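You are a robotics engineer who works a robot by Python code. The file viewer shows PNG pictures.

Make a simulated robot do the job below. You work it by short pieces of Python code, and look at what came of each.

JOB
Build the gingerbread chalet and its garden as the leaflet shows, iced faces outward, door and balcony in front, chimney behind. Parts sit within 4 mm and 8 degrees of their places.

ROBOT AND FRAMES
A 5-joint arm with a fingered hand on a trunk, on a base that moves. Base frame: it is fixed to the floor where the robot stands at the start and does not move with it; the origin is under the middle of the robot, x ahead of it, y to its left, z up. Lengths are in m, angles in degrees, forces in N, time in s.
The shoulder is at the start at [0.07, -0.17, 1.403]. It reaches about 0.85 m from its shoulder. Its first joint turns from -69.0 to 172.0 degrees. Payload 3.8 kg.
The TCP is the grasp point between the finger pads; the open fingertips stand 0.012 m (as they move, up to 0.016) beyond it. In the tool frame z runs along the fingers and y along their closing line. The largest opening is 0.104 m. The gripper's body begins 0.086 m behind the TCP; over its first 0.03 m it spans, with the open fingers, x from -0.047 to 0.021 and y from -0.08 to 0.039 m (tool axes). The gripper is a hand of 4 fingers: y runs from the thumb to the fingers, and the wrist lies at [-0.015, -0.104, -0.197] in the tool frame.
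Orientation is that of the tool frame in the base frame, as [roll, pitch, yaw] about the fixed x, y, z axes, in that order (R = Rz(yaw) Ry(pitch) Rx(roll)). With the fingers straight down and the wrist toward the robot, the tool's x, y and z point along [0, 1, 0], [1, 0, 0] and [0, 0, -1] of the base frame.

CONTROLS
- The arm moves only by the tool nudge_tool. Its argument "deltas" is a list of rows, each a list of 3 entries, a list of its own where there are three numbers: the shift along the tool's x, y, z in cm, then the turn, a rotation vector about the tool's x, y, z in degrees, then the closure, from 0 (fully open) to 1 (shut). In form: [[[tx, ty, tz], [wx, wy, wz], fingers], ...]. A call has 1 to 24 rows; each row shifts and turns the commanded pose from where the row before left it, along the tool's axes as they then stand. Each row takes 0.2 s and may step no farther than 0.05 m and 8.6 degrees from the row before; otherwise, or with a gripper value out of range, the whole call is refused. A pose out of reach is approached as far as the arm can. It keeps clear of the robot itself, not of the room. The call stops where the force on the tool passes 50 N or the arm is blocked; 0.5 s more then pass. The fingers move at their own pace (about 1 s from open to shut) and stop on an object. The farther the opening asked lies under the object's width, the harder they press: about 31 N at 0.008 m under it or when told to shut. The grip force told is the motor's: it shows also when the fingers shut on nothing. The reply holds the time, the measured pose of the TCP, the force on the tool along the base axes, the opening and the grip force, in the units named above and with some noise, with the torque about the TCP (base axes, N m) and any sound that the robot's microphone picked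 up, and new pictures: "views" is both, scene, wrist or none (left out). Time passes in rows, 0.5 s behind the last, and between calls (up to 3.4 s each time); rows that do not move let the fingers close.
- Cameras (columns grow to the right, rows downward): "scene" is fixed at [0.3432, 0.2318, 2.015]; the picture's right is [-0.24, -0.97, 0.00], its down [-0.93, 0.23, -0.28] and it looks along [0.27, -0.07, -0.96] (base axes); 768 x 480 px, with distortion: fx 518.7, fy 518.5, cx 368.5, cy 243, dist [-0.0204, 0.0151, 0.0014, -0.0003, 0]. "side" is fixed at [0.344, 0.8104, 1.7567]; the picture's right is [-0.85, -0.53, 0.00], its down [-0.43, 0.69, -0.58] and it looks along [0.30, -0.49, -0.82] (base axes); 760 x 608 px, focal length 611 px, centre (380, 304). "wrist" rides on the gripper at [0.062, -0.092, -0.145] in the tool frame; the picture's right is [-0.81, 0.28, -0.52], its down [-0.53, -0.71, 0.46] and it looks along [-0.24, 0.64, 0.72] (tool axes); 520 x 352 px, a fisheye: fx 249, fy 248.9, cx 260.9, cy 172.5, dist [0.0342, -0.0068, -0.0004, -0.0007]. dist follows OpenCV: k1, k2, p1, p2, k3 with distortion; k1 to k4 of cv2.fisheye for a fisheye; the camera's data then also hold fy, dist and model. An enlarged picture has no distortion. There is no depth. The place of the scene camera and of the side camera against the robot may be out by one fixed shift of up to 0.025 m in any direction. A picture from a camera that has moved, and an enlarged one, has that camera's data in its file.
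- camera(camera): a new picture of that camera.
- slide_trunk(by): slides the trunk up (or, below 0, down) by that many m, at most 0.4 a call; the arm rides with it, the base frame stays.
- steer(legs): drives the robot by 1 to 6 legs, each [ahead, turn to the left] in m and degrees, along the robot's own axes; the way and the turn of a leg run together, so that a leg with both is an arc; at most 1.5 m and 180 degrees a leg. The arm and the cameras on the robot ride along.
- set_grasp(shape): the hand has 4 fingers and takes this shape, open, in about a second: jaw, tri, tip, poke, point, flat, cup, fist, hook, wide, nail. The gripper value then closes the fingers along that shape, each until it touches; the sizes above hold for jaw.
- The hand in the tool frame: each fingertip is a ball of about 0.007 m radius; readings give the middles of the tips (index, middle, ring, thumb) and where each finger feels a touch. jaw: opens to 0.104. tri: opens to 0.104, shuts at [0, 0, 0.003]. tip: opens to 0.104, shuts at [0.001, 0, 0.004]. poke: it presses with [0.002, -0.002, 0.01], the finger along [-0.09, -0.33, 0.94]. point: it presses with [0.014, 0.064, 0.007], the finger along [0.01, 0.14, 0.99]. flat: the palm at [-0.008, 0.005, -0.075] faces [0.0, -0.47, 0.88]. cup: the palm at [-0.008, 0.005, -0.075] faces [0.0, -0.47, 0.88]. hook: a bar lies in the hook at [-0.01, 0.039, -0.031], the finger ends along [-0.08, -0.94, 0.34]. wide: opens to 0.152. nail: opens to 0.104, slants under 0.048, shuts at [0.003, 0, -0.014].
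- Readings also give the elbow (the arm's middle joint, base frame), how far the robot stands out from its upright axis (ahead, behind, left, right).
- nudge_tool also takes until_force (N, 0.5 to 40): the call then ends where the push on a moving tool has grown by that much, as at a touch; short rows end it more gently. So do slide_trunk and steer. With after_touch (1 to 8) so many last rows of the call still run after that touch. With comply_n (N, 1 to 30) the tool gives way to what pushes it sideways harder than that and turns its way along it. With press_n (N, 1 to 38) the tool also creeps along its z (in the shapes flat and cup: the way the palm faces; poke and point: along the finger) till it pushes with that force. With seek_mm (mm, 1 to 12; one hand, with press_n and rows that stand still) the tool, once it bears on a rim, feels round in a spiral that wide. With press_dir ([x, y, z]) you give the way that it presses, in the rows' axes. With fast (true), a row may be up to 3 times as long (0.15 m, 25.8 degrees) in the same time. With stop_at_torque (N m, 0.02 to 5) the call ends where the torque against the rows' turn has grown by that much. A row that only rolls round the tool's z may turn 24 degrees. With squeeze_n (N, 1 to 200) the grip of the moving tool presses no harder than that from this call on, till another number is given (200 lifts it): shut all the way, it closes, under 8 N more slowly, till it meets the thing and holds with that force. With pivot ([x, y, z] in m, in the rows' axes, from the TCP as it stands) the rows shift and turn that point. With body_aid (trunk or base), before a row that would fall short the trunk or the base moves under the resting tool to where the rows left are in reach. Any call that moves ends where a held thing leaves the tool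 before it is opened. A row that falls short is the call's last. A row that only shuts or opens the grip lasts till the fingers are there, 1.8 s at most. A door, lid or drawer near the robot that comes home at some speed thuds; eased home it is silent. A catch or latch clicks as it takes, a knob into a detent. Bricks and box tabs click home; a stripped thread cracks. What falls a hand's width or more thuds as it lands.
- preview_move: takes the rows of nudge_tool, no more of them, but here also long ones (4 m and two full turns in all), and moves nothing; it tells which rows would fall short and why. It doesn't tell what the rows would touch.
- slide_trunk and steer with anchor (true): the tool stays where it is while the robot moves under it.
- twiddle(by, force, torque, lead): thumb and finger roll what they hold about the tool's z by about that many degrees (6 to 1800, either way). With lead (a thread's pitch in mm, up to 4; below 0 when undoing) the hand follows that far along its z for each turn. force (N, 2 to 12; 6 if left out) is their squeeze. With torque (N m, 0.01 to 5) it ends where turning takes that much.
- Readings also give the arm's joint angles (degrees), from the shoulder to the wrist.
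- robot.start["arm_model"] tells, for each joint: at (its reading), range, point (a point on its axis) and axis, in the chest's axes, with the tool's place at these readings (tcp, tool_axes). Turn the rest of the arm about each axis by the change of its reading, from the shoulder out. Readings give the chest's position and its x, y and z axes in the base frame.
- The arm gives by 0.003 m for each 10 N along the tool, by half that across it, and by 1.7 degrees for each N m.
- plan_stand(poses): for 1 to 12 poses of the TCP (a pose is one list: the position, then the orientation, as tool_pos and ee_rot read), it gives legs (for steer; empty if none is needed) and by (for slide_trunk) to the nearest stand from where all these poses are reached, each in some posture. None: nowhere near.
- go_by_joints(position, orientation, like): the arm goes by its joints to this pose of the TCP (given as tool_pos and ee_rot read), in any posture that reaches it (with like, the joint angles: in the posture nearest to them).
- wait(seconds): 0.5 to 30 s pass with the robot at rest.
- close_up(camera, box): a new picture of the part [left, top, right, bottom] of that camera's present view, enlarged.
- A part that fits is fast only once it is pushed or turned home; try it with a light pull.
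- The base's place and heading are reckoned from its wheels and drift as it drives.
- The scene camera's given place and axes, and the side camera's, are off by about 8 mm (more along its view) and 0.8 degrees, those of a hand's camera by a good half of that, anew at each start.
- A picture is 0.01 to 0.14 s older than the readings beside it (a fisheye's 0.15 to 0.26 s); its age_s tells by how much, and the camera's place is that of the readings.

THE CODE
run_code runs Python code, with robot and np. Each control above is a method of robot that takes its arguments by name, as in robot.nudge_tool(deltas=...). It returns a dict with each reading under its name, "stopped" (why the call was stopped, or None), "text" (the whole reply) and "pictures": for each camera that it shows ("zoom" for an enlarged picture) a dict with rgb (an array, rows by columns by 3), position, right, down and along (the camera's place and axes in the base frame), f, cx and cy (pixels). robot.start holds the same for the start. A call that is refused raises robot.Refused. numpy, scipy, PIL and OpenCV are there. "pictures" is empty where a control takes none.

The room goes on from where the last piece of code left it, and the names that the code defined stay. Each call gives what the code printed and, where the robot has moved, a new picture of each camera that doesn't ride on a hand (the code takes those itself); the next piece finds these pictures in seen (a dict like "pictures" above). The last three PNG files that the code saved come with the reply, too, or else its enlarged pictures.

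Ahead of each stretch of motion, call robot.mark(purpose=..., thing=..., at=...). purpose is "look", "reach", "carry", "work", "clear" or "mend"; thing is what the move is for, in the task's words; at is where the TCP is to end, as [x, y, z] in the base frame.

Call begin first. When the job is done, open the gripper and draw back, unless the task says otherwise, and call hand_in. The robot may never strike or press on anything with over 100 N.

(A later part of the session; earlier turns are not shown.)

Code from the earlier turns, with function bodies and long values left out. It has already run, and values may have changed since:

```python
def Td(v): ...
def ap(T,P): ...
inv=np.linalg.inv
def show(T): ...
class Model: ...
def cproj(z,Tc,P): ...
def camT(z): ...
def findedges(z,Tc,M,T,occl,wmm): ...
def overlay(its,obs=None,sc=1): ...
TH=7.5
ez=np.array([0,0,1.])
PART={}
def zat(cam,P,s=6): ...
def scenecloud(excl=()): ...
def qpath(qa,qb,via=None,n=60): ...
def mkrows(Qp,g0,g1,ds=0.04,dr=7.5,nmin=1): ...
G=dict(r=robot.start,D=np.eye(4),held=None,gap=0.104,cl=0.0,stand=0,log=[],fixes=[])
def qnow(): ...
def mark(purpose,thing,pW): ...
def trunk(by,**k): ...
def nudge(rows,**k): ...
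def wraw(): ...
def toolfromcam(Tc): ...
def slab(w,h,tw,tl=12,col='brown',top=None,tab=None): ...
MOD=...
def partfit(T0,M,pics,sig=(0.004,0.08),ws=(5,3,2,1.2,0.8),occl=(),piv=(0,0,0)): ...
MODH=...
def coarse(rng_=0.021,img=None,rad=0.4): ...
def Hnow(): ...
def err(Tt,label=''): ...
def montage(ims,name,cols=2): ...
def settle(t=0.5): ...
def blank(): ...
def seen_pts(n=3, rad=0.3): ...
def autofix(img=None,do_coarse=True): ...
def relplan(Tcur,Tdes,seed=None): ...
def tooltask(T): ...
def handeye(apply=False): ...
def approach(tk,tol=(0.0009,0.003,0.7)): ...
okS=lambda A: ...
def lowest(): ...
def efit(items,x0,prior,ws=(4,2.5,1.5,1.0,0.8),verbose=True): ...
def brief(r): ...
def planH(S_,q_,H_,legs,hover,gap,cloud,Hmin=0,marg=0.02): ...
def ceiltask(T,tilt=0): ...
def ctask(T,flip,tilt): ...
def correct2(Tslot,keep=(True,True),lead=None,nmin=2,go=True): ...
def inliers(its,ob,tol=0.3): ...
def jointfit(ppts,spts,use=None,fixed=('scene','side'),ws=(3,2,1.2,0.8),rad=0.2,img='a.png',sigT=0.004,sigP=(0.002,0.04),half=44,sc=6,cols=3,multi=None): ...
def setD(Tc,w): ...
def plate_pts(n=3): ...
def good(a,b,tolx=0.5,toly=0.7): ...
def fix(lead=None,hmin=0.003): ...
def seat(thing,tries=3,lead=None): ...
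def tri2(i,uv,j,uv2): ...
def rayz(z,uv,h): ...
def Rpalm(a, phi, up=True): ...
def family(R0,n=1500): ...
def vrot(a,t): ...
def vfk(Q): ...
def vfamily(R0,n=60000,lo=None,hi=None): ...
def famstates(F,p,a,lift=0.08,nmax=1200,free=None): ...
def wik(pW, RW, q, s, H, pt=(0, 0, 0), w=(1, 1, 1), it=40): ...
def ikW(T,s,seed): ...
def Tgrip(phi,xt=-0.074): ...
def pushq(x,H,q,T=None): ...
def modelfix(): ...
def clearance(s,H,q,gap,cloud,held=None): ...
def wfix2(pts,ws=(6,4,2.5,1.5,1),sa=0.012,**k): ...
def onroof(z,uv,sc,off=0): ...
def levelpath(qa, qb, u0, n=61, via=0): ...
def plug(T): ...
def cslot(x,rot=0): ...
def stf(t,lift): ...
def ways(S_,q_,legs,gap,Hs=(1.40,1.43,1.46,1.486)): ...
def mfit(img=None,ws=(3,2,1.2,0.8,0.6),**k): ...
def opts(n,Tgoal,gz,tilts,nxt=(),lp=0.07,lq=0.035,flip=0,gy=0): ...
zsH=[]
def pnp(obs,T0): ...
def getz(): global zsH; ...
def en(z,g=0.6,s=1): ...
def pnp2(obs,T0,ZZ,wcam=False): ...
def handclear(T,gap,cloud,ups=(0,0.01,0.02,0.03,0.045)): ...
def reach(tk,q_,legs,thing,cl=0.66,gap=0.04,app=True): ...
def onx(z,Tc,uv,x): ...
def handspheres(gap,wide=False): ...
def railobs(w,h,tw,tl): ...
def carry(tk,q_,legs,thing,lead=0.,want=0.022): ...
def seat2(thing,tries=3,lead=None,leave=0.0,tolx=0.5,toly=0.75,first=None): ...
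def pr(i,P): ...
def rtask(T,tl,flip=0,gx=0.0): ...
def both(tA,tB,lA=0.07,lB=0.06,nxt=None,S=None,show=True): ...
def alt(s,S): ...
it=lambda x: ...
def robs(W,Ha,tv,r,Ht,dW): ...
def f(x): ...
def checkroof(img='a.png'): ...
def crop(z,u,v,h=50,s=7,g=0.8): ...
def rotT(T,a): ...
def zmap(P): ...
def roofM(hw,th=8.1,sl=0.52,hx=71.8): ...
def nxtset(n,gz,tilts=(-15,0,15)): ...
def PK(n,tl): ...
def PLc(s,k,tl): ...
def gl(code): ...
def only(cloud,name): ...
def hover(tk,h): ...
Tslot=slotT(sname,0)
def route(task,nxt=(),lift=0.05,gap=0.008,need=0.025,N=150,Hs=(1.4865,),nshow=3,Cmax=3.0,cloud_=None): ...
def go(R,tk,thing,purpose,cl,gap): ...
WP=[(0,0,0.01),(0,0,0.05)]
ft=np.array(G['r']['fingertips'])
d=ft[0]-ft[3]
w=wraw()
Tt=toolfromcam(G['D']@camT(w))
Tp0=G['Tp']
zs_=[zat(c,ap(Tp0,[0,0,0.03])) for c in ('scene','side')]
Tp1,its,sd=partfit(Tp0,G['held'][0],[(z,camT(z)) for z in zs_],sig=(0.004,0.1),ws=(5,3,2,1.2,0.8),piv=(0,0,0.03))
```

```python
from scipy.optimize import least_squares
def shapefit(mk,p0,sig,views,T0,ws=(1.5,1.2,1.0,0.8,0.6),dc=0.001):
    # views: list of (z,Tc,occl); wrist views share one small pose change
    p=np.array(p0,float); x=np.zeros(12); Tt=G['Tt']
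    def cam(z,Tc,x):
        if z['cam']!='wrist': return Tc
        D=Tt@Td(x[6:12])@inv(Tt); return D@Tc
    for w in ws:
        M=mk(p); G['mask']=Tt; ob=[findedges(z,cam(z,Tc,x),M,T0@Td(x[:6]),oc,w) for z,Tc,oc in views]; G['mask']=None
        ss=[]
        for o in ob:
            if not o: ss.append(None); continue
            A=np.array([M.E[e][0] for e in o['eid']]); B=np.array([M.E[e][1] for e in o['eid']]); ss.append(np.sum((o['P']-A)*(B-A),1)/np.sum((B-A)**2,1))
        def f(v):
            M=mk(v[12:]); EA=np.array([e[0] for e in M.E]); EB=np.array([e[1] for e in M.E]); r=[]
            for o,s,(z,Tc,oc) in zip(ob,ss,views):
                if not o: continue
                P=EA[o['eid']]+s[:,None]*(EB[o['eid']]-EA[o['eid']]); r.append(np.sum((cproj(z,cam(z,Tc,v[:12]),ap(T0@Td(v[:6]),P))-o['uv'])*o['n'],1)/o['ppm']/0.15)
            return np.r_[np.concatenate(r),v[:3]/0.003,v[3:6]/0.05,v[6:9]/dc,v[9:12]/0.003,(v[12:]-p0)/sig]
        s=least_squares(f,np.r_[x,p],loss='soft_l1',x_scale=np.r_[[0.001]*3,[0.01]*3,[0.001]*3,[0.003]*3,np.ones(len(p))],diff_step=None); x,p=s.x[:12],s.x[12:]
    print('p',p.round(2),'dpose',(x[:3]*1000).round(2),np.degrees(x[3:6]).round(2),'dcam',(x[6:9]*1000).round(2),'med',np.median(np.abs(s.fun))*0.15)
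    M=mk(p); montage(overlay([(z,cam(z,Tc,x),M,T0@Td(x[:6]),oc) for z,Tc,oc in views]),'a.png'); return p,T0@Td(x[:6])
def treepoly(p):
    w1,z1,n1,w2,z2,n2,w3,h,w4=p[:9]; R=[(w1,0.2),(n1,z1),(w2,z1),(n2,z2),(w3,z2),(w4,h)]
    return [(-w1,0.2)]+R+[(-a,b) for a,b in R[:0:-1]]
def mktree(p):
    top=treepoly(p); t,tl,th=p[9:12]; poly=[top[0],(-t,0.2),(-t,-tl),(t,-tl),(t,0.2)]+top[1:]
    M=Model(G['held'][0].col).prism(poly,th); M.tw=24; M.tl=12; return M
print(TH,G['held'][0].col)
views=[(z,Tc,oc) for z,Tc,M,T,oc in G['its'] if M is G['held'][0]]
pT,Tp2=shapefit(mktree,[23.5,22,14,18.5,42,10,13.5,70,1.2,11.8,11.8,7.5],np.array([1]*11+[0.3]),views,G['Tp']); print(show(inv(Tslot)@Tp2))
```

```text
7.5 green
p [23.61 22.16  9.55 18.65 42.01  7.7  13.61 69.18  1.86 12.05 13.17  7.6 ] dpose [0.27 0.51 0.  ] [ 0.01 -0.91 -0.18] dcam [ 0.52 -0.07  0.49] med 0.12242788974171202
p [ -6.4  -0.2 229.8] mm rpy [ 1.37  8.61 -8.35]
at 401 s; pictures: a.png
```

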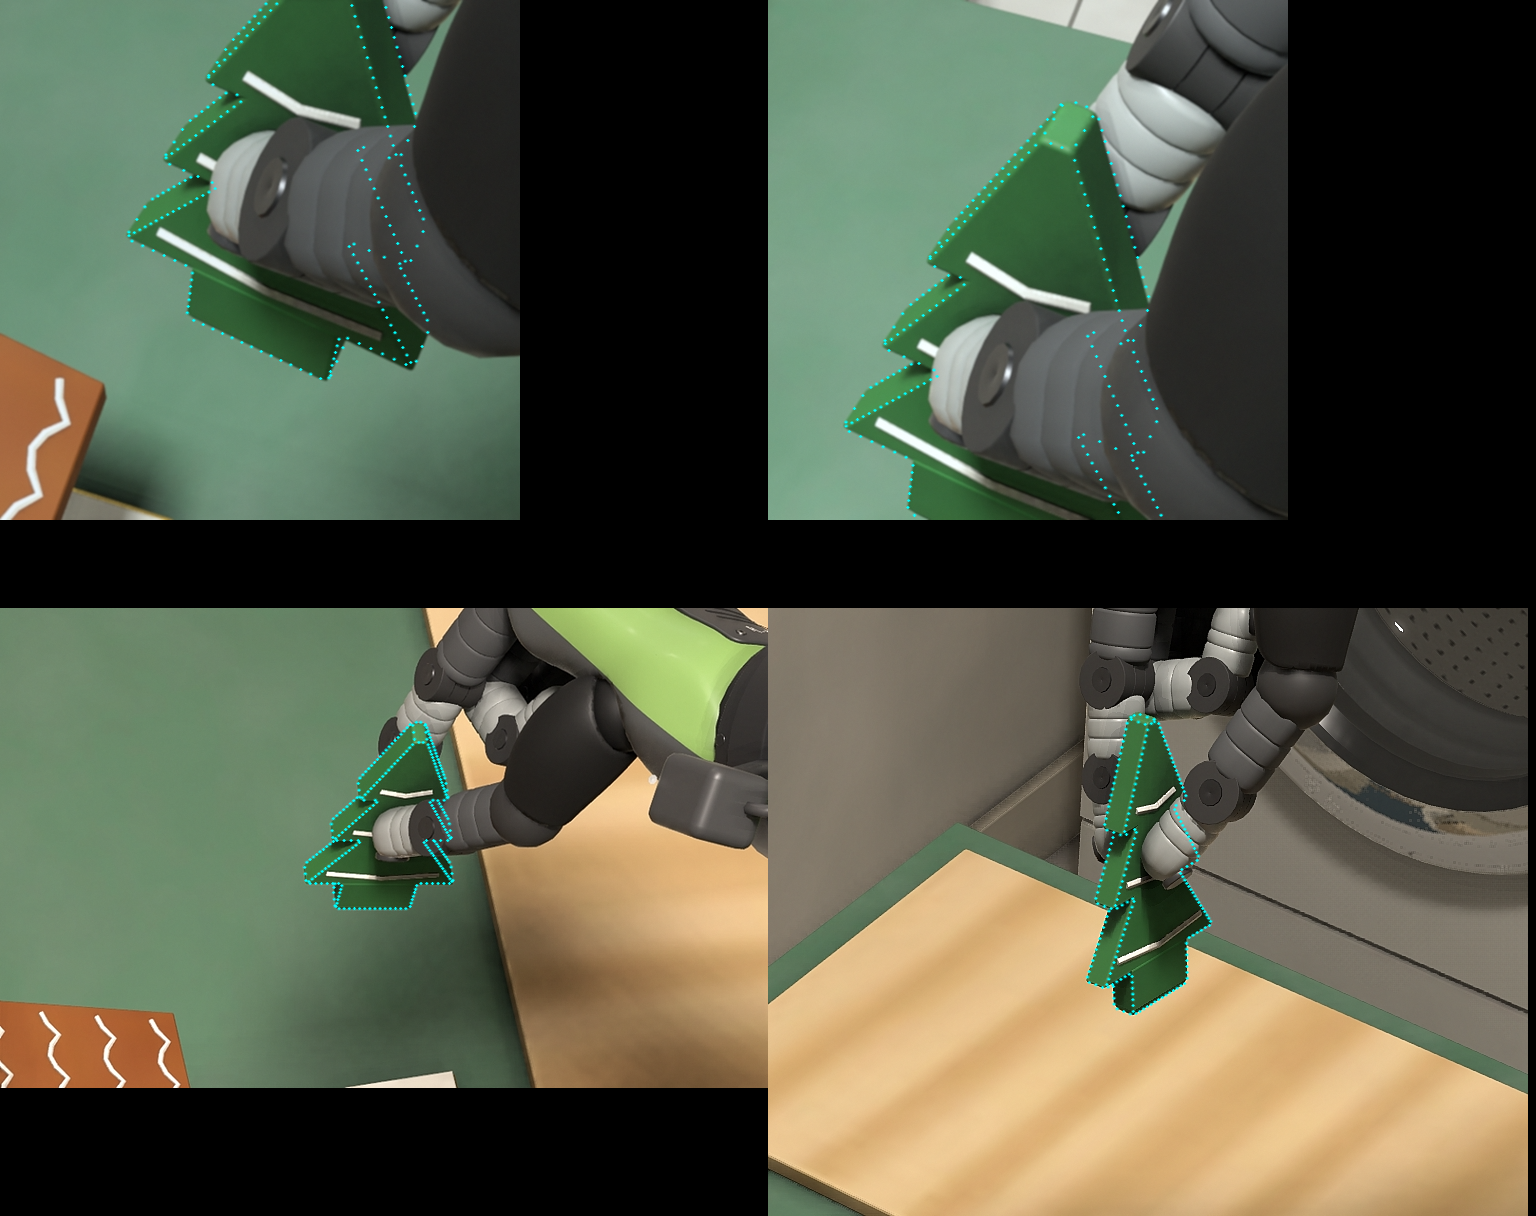

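```python
pT,Tp2=shapefit(mktree,[23.6,22,9.7,18.65,42,7.7,13.6,69.5,1.9,11.9,13.2,7.55],np.array([0.5]*11+[0.2]),views,Tp2); print(show(inv(Tslot)@Tp2))
MTh=mktree(pT); MTh.tl=13.2; MTs=slab(47,70,24,13,'green',top=treepoly(pT))
MODH['tree']=MTh; MOD['tree']=MTs
for k in ('t1','t2','t3'): PART[k]['M']=MTs
G['held']=(MTh,inv(G['Tt'])@Tp2)
jointfit(WP,seen_pts(3),ws=(2,1.2,0.8,0.6),img='b.png',rad=0.35,sigP=(0.002,0.05)); err(Tslot)
q1,dz=relplan(G['Tt'],Tslot@inv(G['held'][1])); print(qnow(),q1,dz,'H at place',Hnow()+dz)
print(handclear(Tslot@inv(G['held'][1]),0.02,scenecloud(),ups=np.arange(0,0.2,0.01)))
```

```text
p [23.61 22.16  9.55 18.65 42.01  7.69 13.61 69.18  1.87 12.05 13.18  7.6 ] dpose [-0. -0.  0.] [-0.01 -0.    0.02] dcam [ 0.52 -0.07  0.48] med 0.12078749475534079
p [ -6.4  -0.2 229.8] mm rpy [ 1.37  8.61 -8.33]
  edges wrH:207 0.08 scH:148 0.24 siH:179 0.09 wr:551 0.10
  inl 0.70 dtool [ 0.2  0.1 -0.1] dgrip [ 0.3 -0.5 -0.2] [-0.   0.1  0.2] sd [0.11 0.09 0.11] [0.08 0.1  0.24]
  in tool p [-13.9  -6.6  34.4] mm rpy [151.65  -3.92 101.23]
  ERR  p [ -6.1  -0.7 229.5] mm rpy [ 1.33  8.72 -8.16] | tab ends [ -6.33  11.72 216.68] [ -9.82 -12.01 216.13]
[-48.3  97.1  77.8  -4.6 157.6] [-39.2879  89.1138  78.6542  -4.8836 137.1188] -0.2341935328758693 H at place 1.2530064671241308
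(np.float64(37.9), np.int64(0), np.str_('roof'))
at 401 s; pictures: a.png, b.png
```

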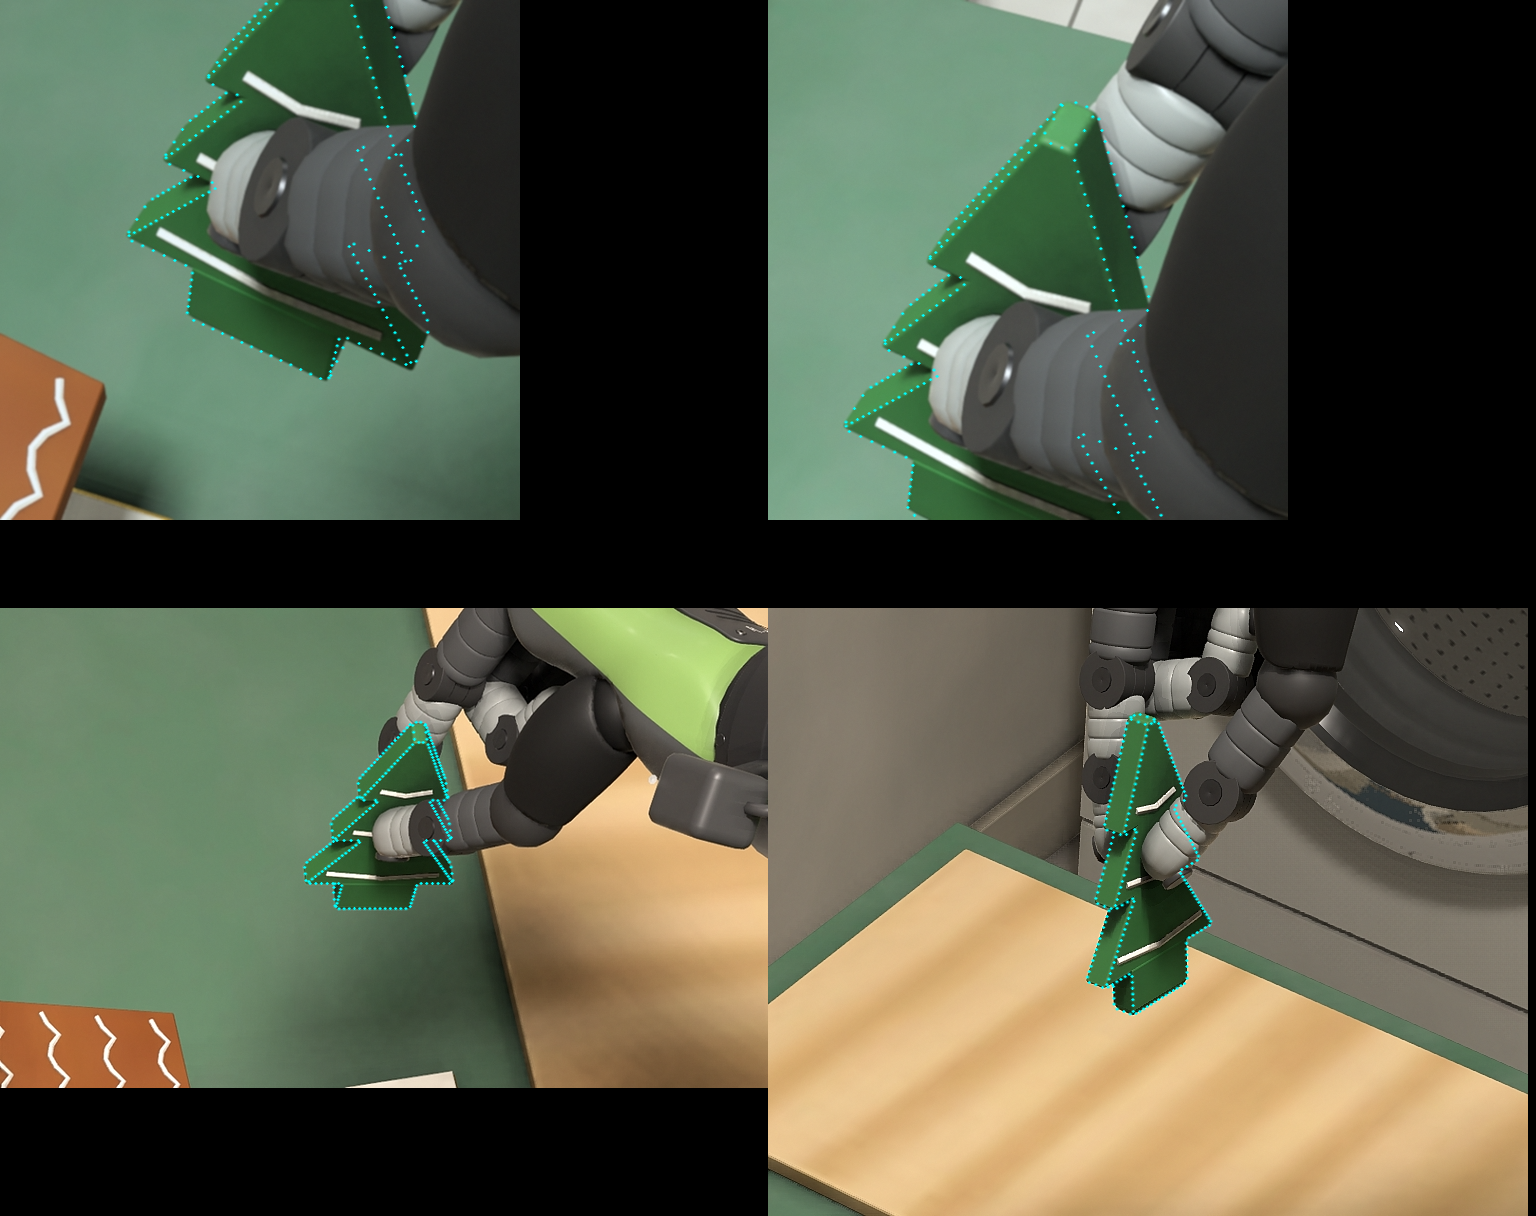

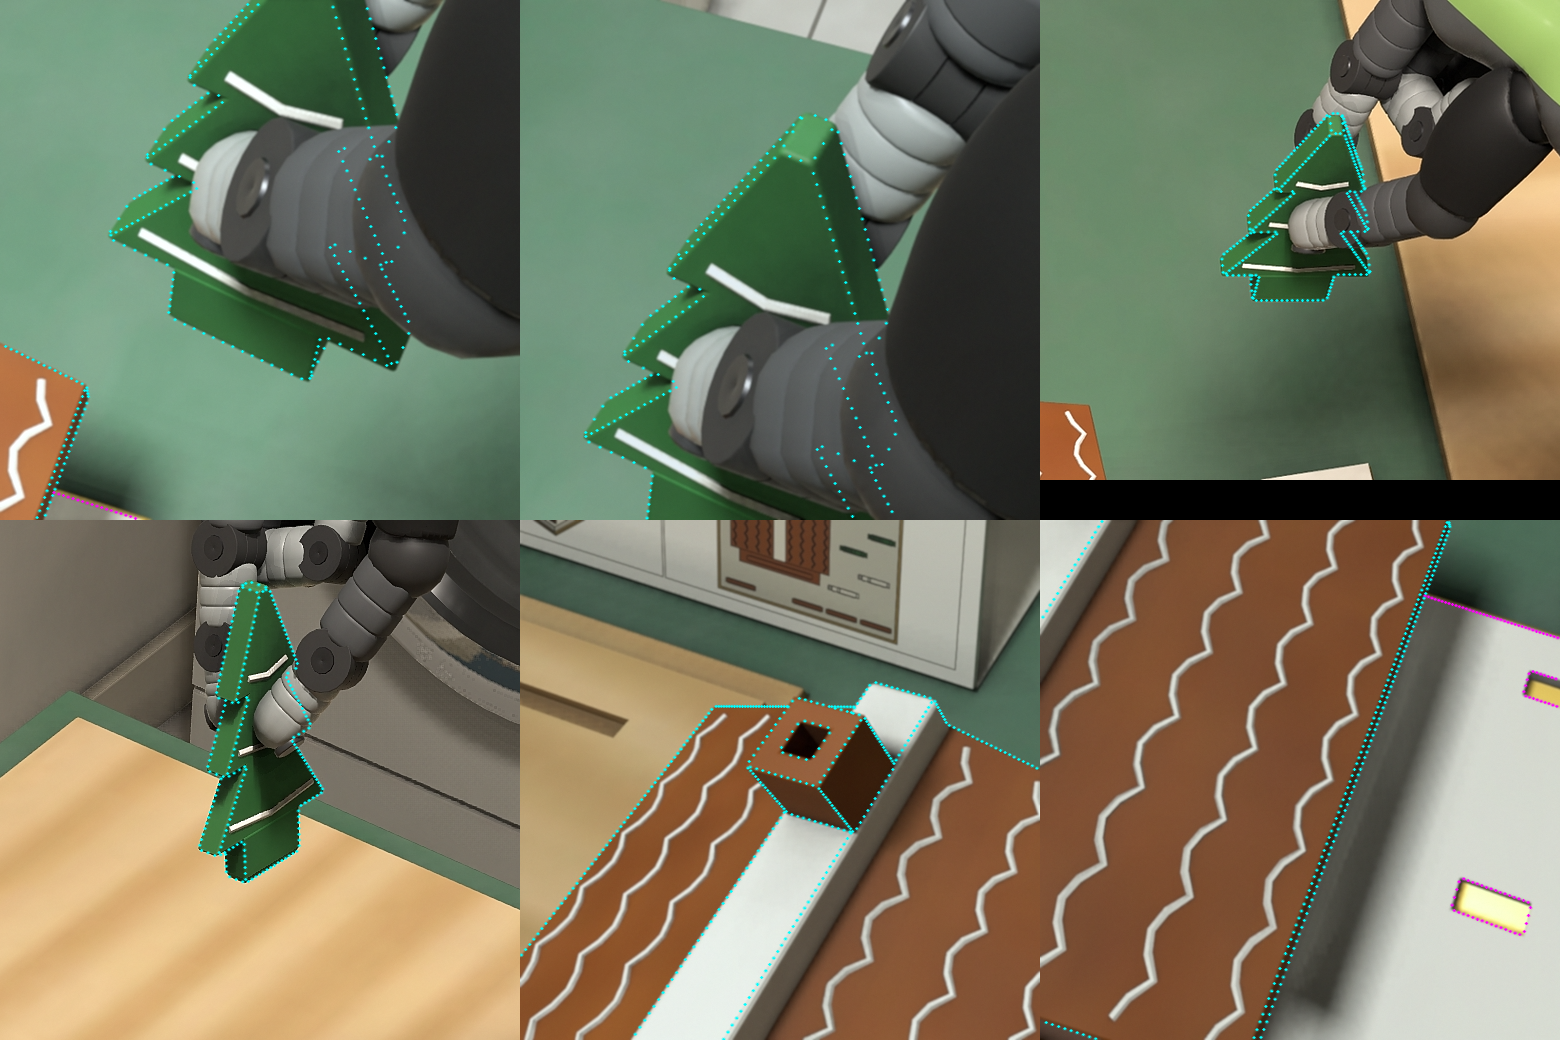

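```python
G['Tg0']=G['held'][1].copy()
tkp=tooltask(Tslot@inv(G['held'][1])); mark('carry','tree',tkp['p'])
nudge(mkrows(qpath(qnow(),q1,n=12),1,G['cl'],nmin=3))
trunk(dz+0.10); settle()
jointfit(WP,seen_pts(3),ws=(3,2,1.2,0.8,0.6),img='a.png',rad=0.3,sigP=(0.0012,0.04)); err(Tslot); print(G['r']['fingertips'])
```

```text
t 402.4  F [0.5, 0.1, -0.1] gap 0.0028 grip 11.7 q [-39.   88.9  78.3  -4.3 137.1] H 1.487 [2.4, None, None, -4.7] 
 t 404.5  F [-0.4, -0.3, 0.6] gap 0.0028 grip 12.0 q [-39.3  89.2  78.5  -4.9 137.1] H 1.353 [1.5, None, None, -6.0] 
 t 405.0  F [0.38, 0.09, -0.16] gap 0.0028 grip 11.8 q [-39.4  89.3  78.5  -4.9 137.3] H 1.353 [0.8, None, None, -6.6] 
  edges wrH:266 0.12 scH:98 0.07 siH:97 0.09 wr:623 0.13
  inl 0.77 dtool [-0.7  1.5 -0. ] dgrip [ 4.  -2.4 -0.3] [-1.1 -7.6 12.6] sd [0.08 0.08 0.17] [0.1  0.08 0.25]
  in tool p [-16.9  -3.1  33.8] mm rpy [151.48  -3.25  86.46]
  ERR  p [  4.1  -2.7 100.1] mm rpy [-1.92 -7.49 12.62] | tab ends [ 3.34  8.93 86.63] [  8.48 -14.5   87.43]
[[0.0023, 0.0054, 0.0045], [-0.009, -0.0022, -0.0591], [-0.0255, -0.0037, -0.0665], [0.0005, -0.0129, 0.0025]]
at 405 s; pictures: scene, side, a.png
```

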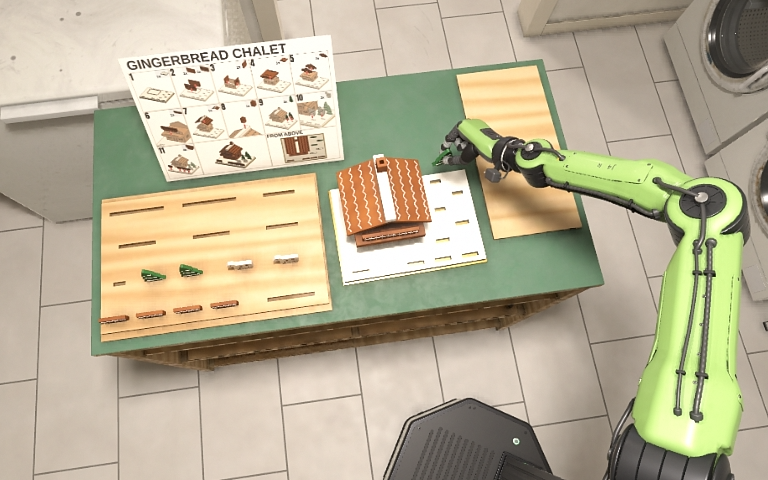

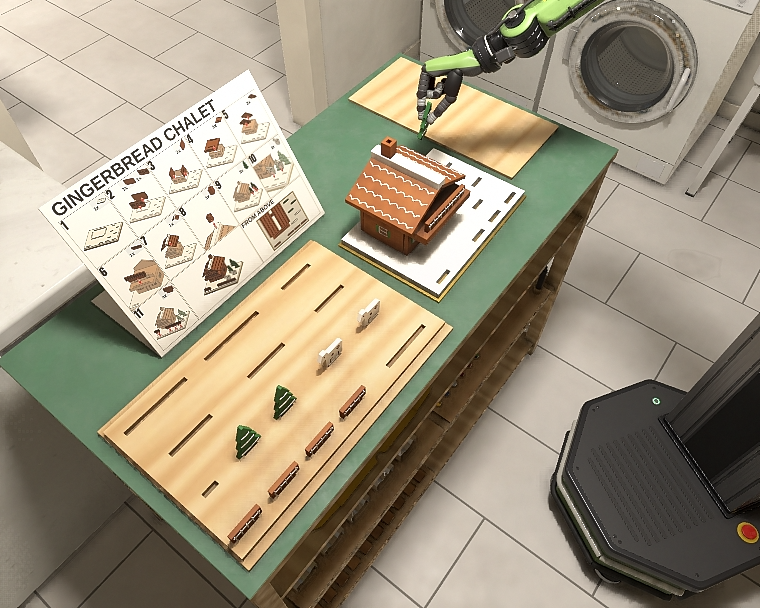

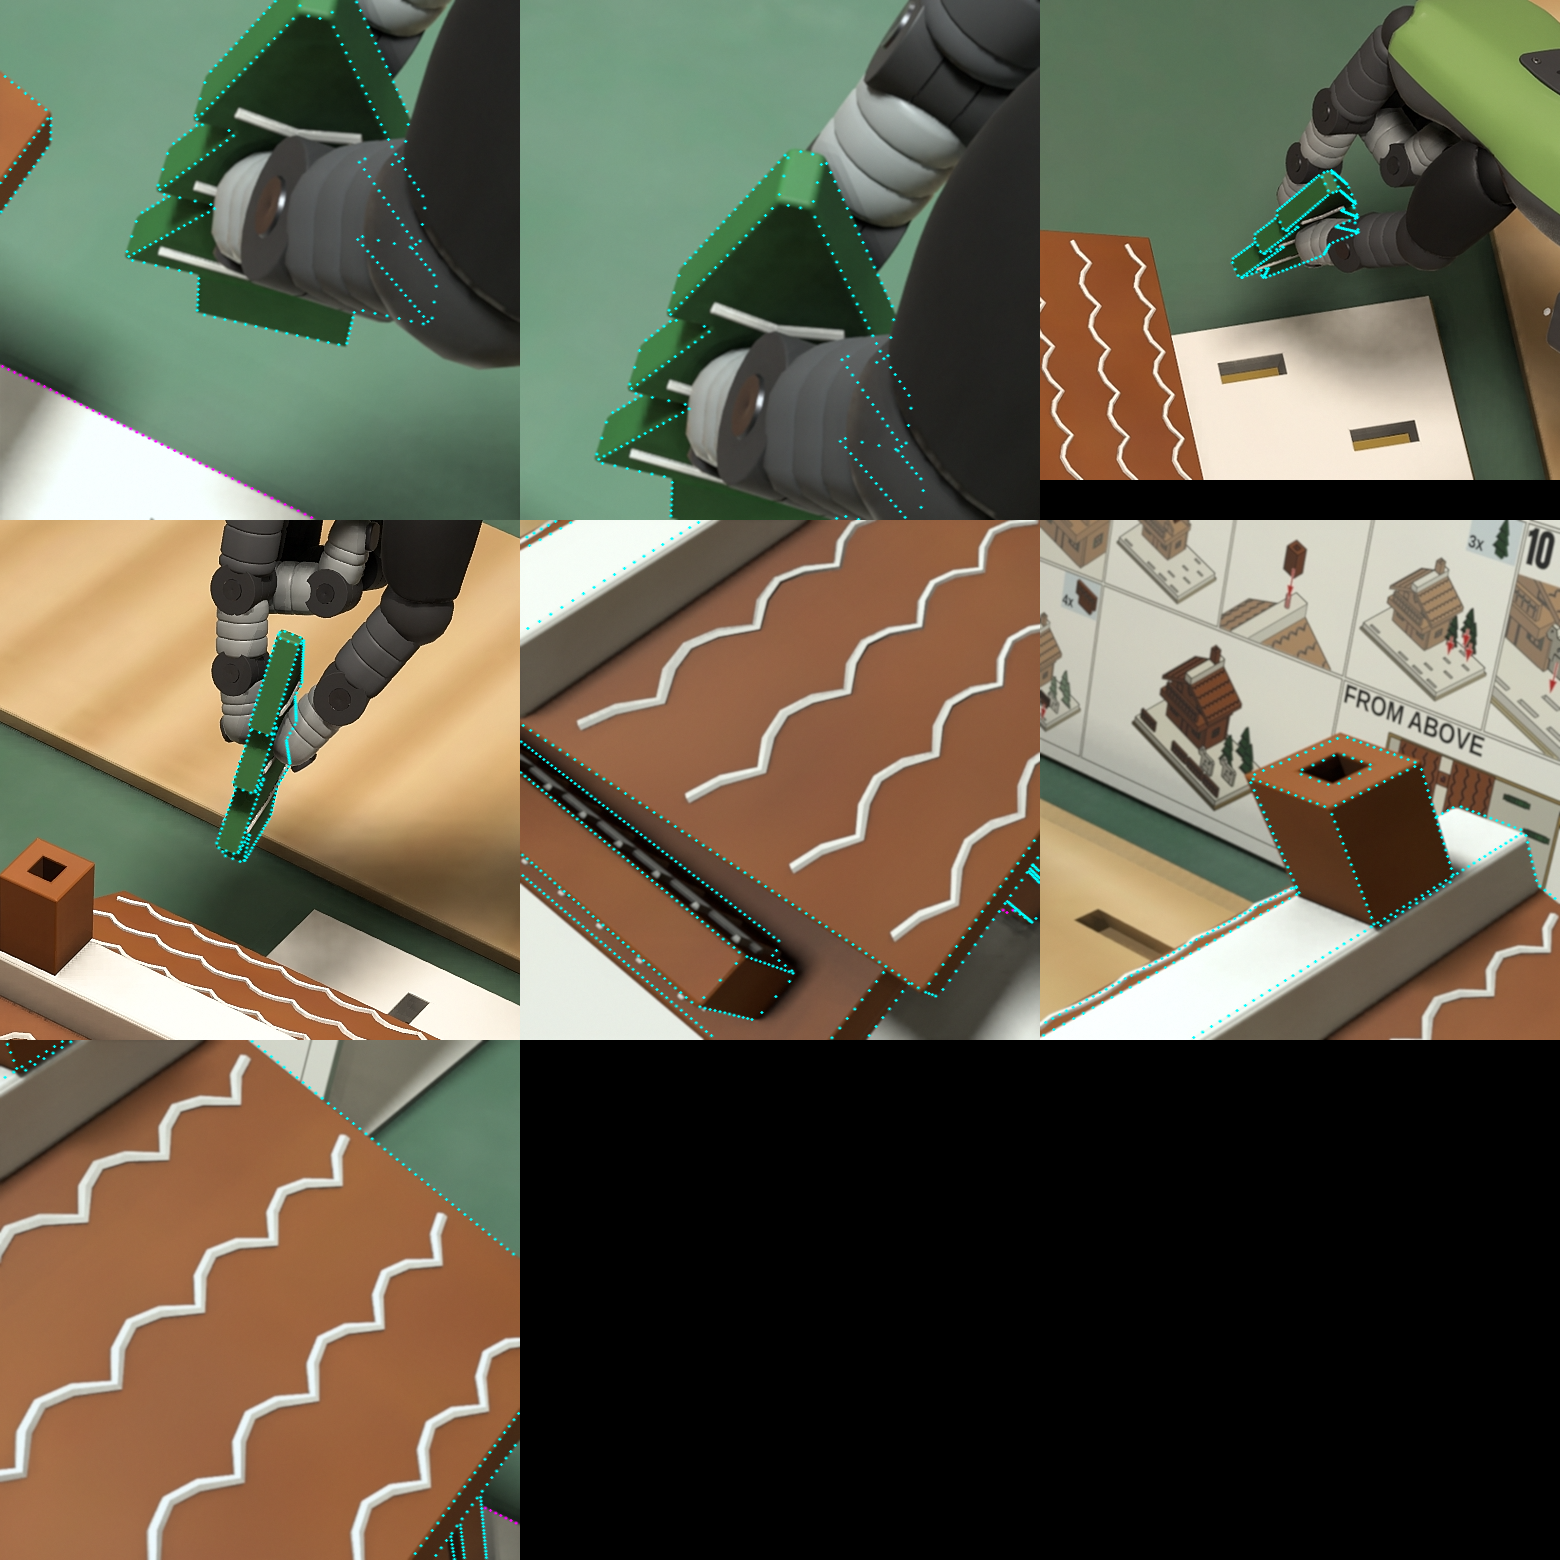

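```python
G['Tg0']=G['held'][1].copy()
q1,dz=relplan(G['Tt'],Tslot@inv(G['held'][1])); print(qnow(),q1,dz)
nudge(mkrows(qpath(qnow(),q1,n=12),1,G['cl'],nmin=5)); print(G['r']['fingertips'])
trunk(dz+0.045); settle(); print(G['r']['fingertips'])
USE=None; SP=[]
jointfit(WP,plate_pts(3),ws=(3,2,1.2,0.8,0.6),img='a.png',rad=0.3,sigP=(0.0012,0.04)); err(Tslot)
```

```text
[-39.4  89.3  78.5  -4.9 137.3] [-51.5804 100.4873  80.2439 -11.2934 163.6471] -0.09117220103416734
 t 406.1  F [0.3, 0.2, 0.7] gap 0.0028 grip 12.0 q [-51.   99.9  80.5 -11.5 162.8] H 1.353 [1.6, None, None, -5.9] 
[[0.0045, 0.0053, 0.0041], [-0.009, -0.0022, -0.0591], [-0.0255, -0.0037, -0.0665], [-0.0006, -0.0114, 0.0029]]
 t 407.2  F [1.0, 0.5, 0.6] gap 0.0032 grip 12.8 q [-51.3 100.3  80.2 -11.1 163.3] H 1.307 [2.3, None, None, -6.1] 
 t 407.8  F [0.19, -0.21, -0.31] gap 0.0032 grip 12.3 q [-51.3 100.3  80.3 -11.1 163.2] H 1.307 [2.3, None, None, -5.9] 
[[0.0055, 0.0053, 0.0042], [-0.009, -0.0022, -0.0591], [-0.0255, -0.0037, -0.0665], [0.0006, -0.0106, 0.002]]
  edges wrH:213 0.05 scH:97 0.09 siH:71 0.11 wr:254 0.03
  inl 0.71 dtool [0.4 0.  0.4] dgrip [3.6 3.2 2.1] [ 2.2 -5.6 14.7] sd [0.11 0.15 0.25] [0.19 0.1  0.33]
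  in tool p [-12.9   0.2  33.7] mm rpy [154.78  -4.89  70.8 ]
  ERR  p [ 3.8  3.1 46.7] mm rpy [ 1.26 -5.68 14.82] | tab ends [ 1.94 15.29 33.8 ] [ 8.13 -7.89 33.28]
at 408 s; pictures: scene, side, a.png
```

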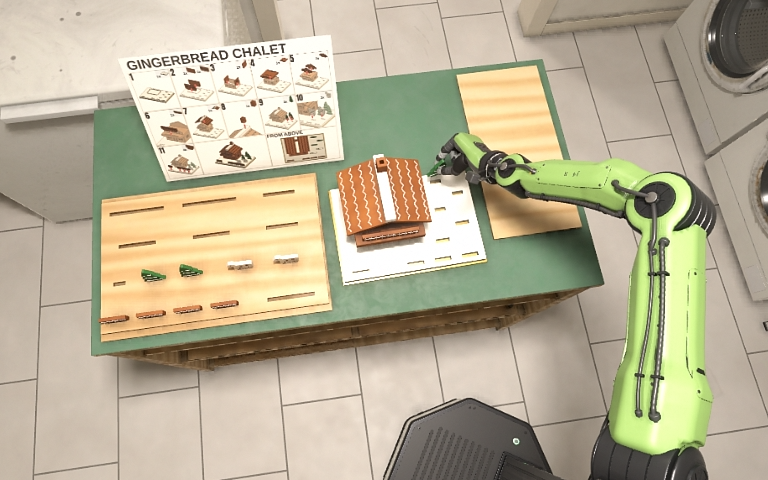

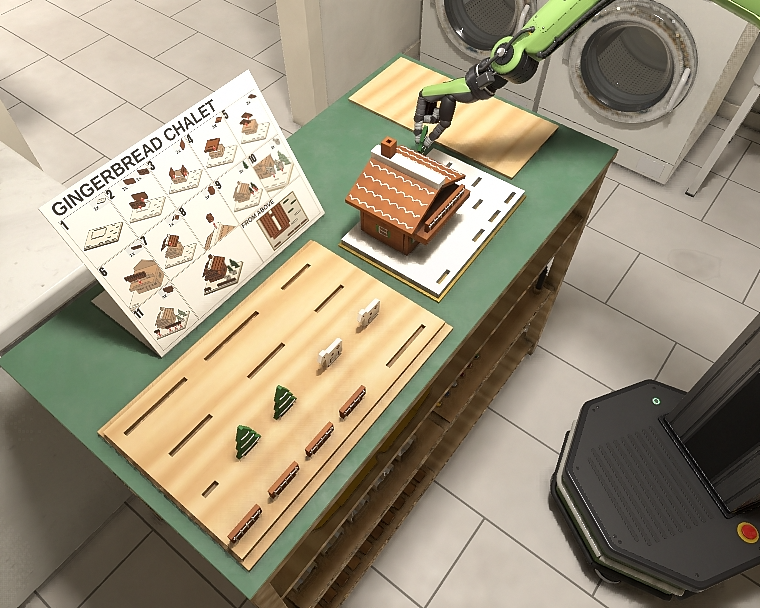

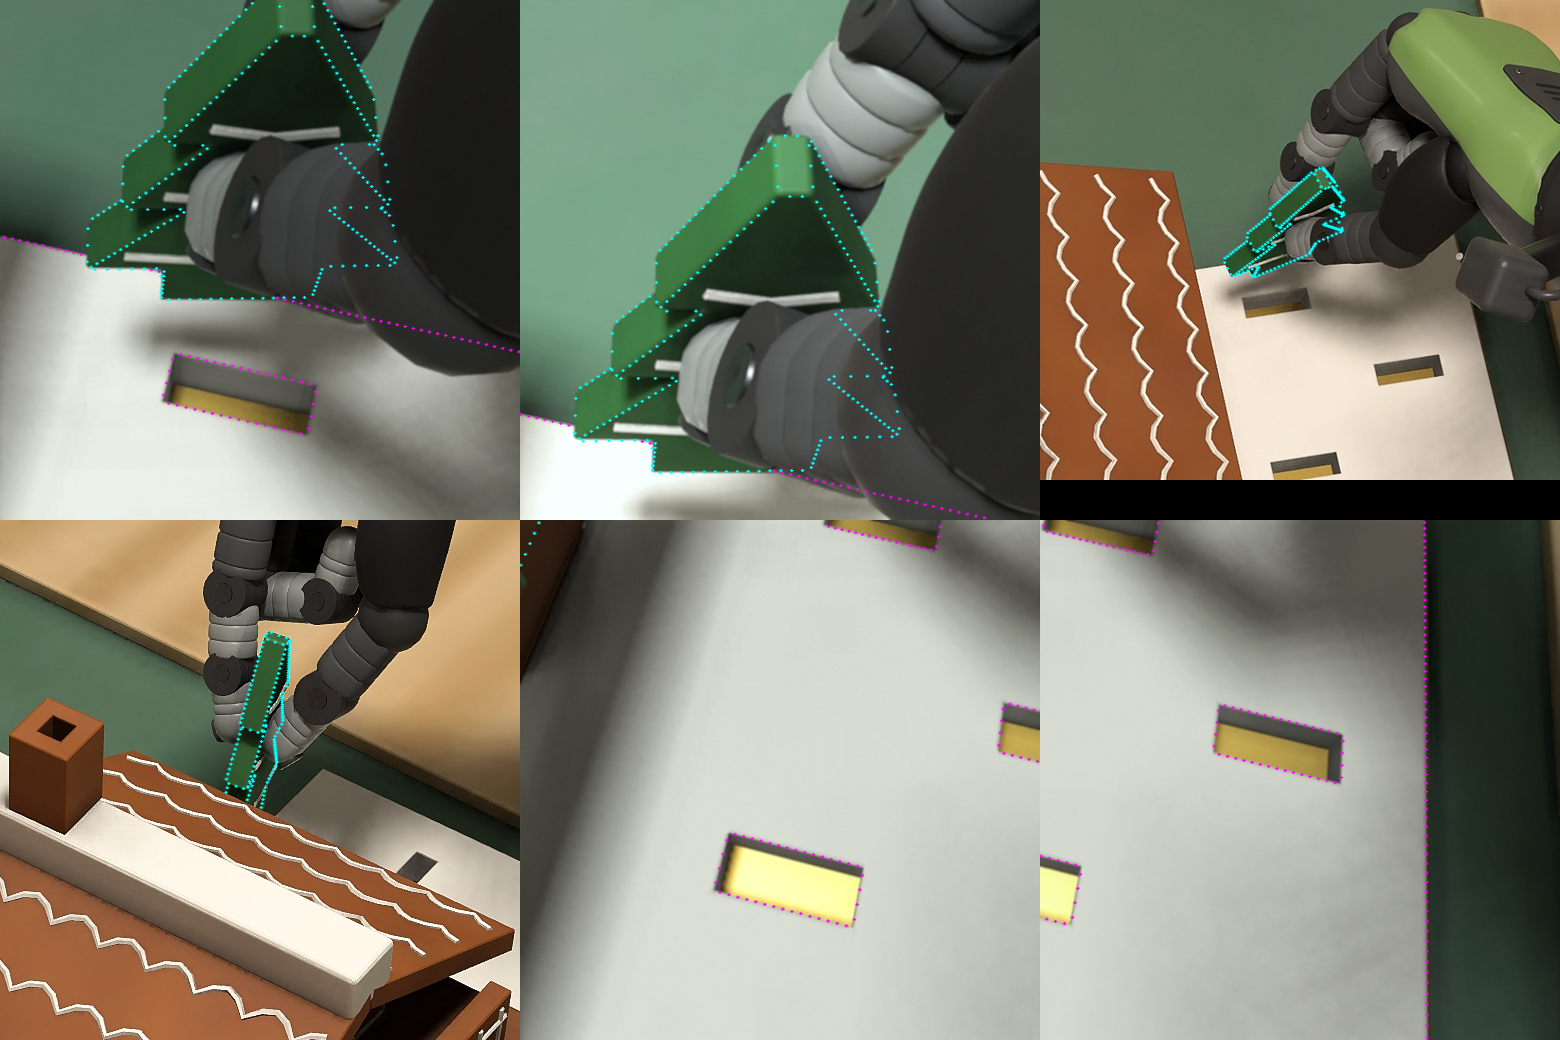

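```python
mark('mend','tree',G['Tt'][:3,3]-0.022*ez)
trunk(-0.022); print(G['r']['fingertips'])
r=nudge([[[0,0,0],[0,0,0],1.0]]*3,squeeze_n=6); print(G['r']['fingertips'],G['r']['touch'])
jointfit(WP,plate_pts(3),ws=(5,3,2,1.2,0.8,0.6),img='a.png',rad=0.3,sigP=(0.003,0.12)); err(Tslot)
```

```text
t 408.7  F [0.5, 0.0, -1.0] gap 0.0034 grip 12.3 q [-51.3 100.2  80.2 -11.1 163.2] H 1.285 [1.4, None, None, -6.7] 
[[0.0055, 0.0053, 0.0042], [-0.009, -0.0022, -0.0591], [-0.0255, -0.0037, -0.0665], [0.003, -0.011, 0.0038]]
 t 409.8  F [-0.03, -0.08, -0.56] gap 0.0009 grip 5.9 q [-51.4 100.3  80.3 -11.2 163.3] H 1.285 [2.1, None, None, -6.0] 
[[0.0011, 0.0059, 0.0053], [-0.009, -0.0022, -0.0591], [-0.0255, -0.0037, -0.0665], [0.0024, -0.0126, 0.0032]] [[0.0016, 0.0021, 0.0037], None, None, [0.0022, -0.006, 0.0041]]
  edges wrH:179 0.12 scH:114 0.18 siH:69 0.08 wr:177 0.04
  inl 0.55 dtool [ 0.5  0.2 -0. ] dgrip [-7.7  1.4  0.2] [ -0.5  12.6 -27. ] sd [0.19 0.1  0.21] [0.13 0.16 0.44]
  in tool p [-14.2  -7.5  33.4] mm rpy [151.89  -4.02 100.64]
  ERR  p [-4.4  1.9 24.1] mm rpy [  0.44   7.26 -11.82] | tab ends [-3.55 14.06 11.13] [-8.49 -9.42 10.95]
at 410 s; pictures: scene, side, a.png
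```

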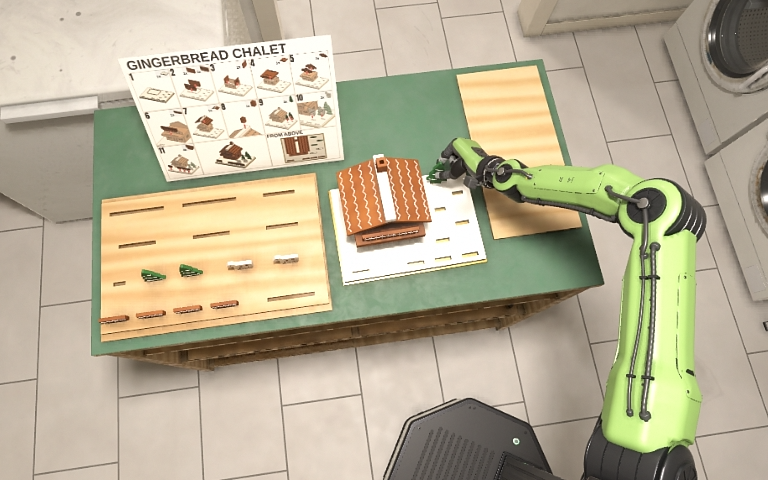

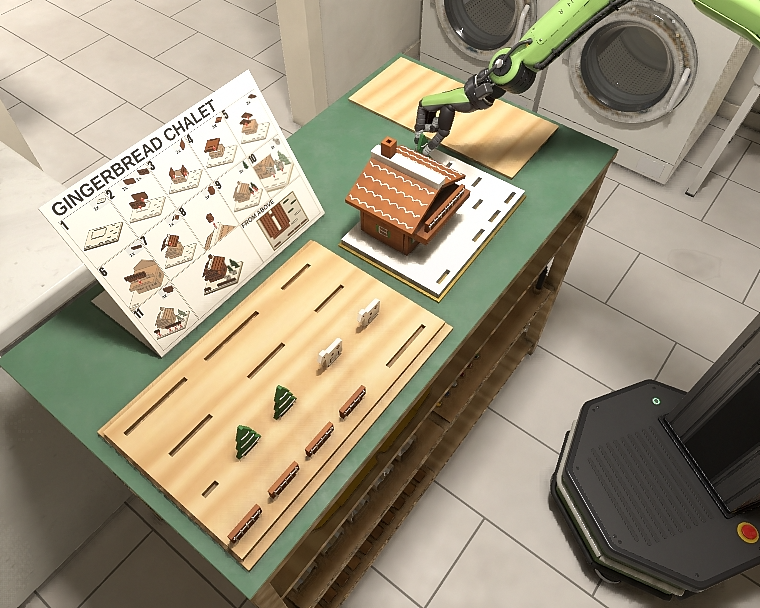

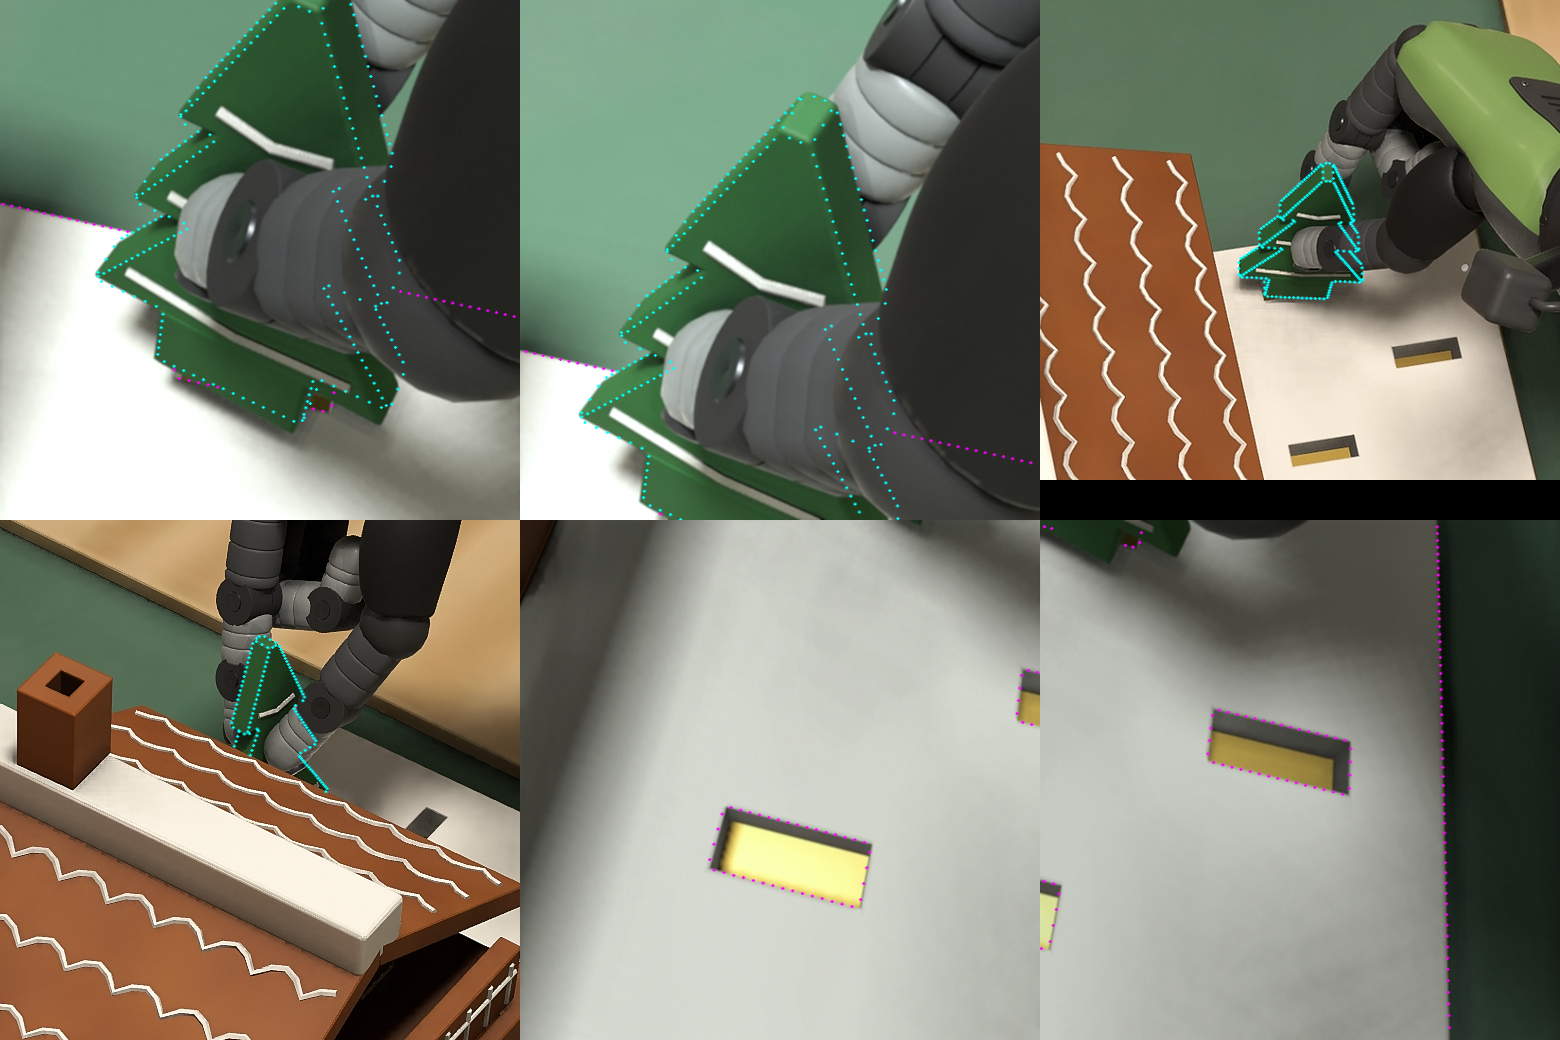

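```python
for k in range(4):
    settle(); print(G['r']['fingertips'][0],G['r']['fingertips'][3])
    jointfit(WP,plate_pts(3),ws=(5,3,2,1.2,0.8,0.6),img='a.png',rad=0.3,sigP=(0.003,0.12)); err(Tslot)
```

```text
t 410.4  F [-0.29, 0.03, 0.18] gap 0.0016 grip 6.7 q [-51.4 100.3  80.3 -11.2 163.3] H 1.285 [2.0, None, None, -5.9] 
[0.0011, 0.0059, 0.0053] [0.0019, -0.0123, 0.0027]
  edges wrH:192 0.08 scH:121 0.14 siH:75 0.08 wr:185 0.04
  inl 0.69 dtool [ 0.2 -0.1  0.1] dgrip [ 0.9 -0.8 -0.3] [-0.7 -1.4  2.7] sd [0.16 0.09 0.2 ] [0.12 0.13 0.41]
  in tool p [-15.2  -6.7  33.4] mm rpy [151.42  -4.13  97.59]
  ERR  p [-3.7  1.  23.8] mm rpy [ 0.15  6.12 -9.05] | tab ends [-3.16 13.08 10.74] [ -6.94 -10.62  10.68]
 t 410.9  F [-0.26, 0.12, -0.43] gap 0.0017 grip 5.7 q [-51.4 100.3  80.3 -11.2 163.3] H 1.285 [2.1, None, None, -5.7] 
[0.0011, 0.0059, 0.0053] [0.0019, -0.0123, 0.0027]
  edges wrH:195 0.10 scH:118 0.08 siH:74 0.04 wr:189 0.03
  inl 0.71 dtool [0.  0.1 0.3] dgrip [-0.  -0.2 -0.2] [-0.   0.1  1.1] sd [0.16 0.1  0.2 ] [0.13 0.13 0.39]
  in tool p [-15.4  -6.7  33.5] mm rpy [151.48  -4.74  96.67]
  ERR  p [-3.8  0.9 23.8] mm rpy [ 0.23  6.3  -7.98] | tab ends [-3.51 13.   10.74] [ -6.85 -10.77  10.65]
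 t 411.4  F [-0.15, 0.14, -0.1] gap 0.0012 grip 5.6 q [-51.4 100.2  80.3 -11.2 163.3] H 1.285 [1.5, None, None, -6.1] 
[0.0005, 0.0066, 0.0044] [0.0012, -0.0115, 0.0031]
  edges wrH:193 0.07 scH:116 0.14 siH:73 0.08 wr:203 0.04
  inl 0.64 dtool [-0.1 -0.1 -0.2] dgrip [ 1.7 -0.3  0. ] [-0.2 -3.3  4.8] sd [0.2  0.11 0.22] [0.14 0.17 0.47]
  in tool p [-15.9  -5.1  33.4] mm rpy [151.67  -4.09  90.87]
  ERR  p [-2.2  0.2 23.5] mm rpy [ 0.36  2.76 -3.17] | tab ends [-2.13 12.31 10.35] [ -3.47 -11.65  10.2 ]
 t 411.9  F [-0.05, 0.06, -0.42] gap 0.0012 grip 6.6 q [-51.4 100.2  80.3 -11.2 163.3] H 1.285 [2.0, None, None, -5.4] 
[0.0005, 0.0066, 0.0044] [0.0012, -0.0115, 0.0031]
  edges wrH:228 0.10 scH:115 0.08 siH:72 0.04 wr:205 0.03
  inl 0.71 dtool [0.2 0.  0.2] dgrip [ 0.8 -0.4 -0.6] [-0.2 -0.9  1.1] sd [0.14 0.1  0.22] [0.14 0.11 0.34]
  in tool p [-16.6  -4.3  33.9] mm rpy [151.59  -3.83  89.48]
  ERR  p [-1.4 -0.2 23. ] mm rpy [ 0.23  2.14 -2.12] | tab ends [-1.43 11.89  9.85] [ -2.33 -12.09   9.75]
at 412 s; pictures: scene, side, a.png
```

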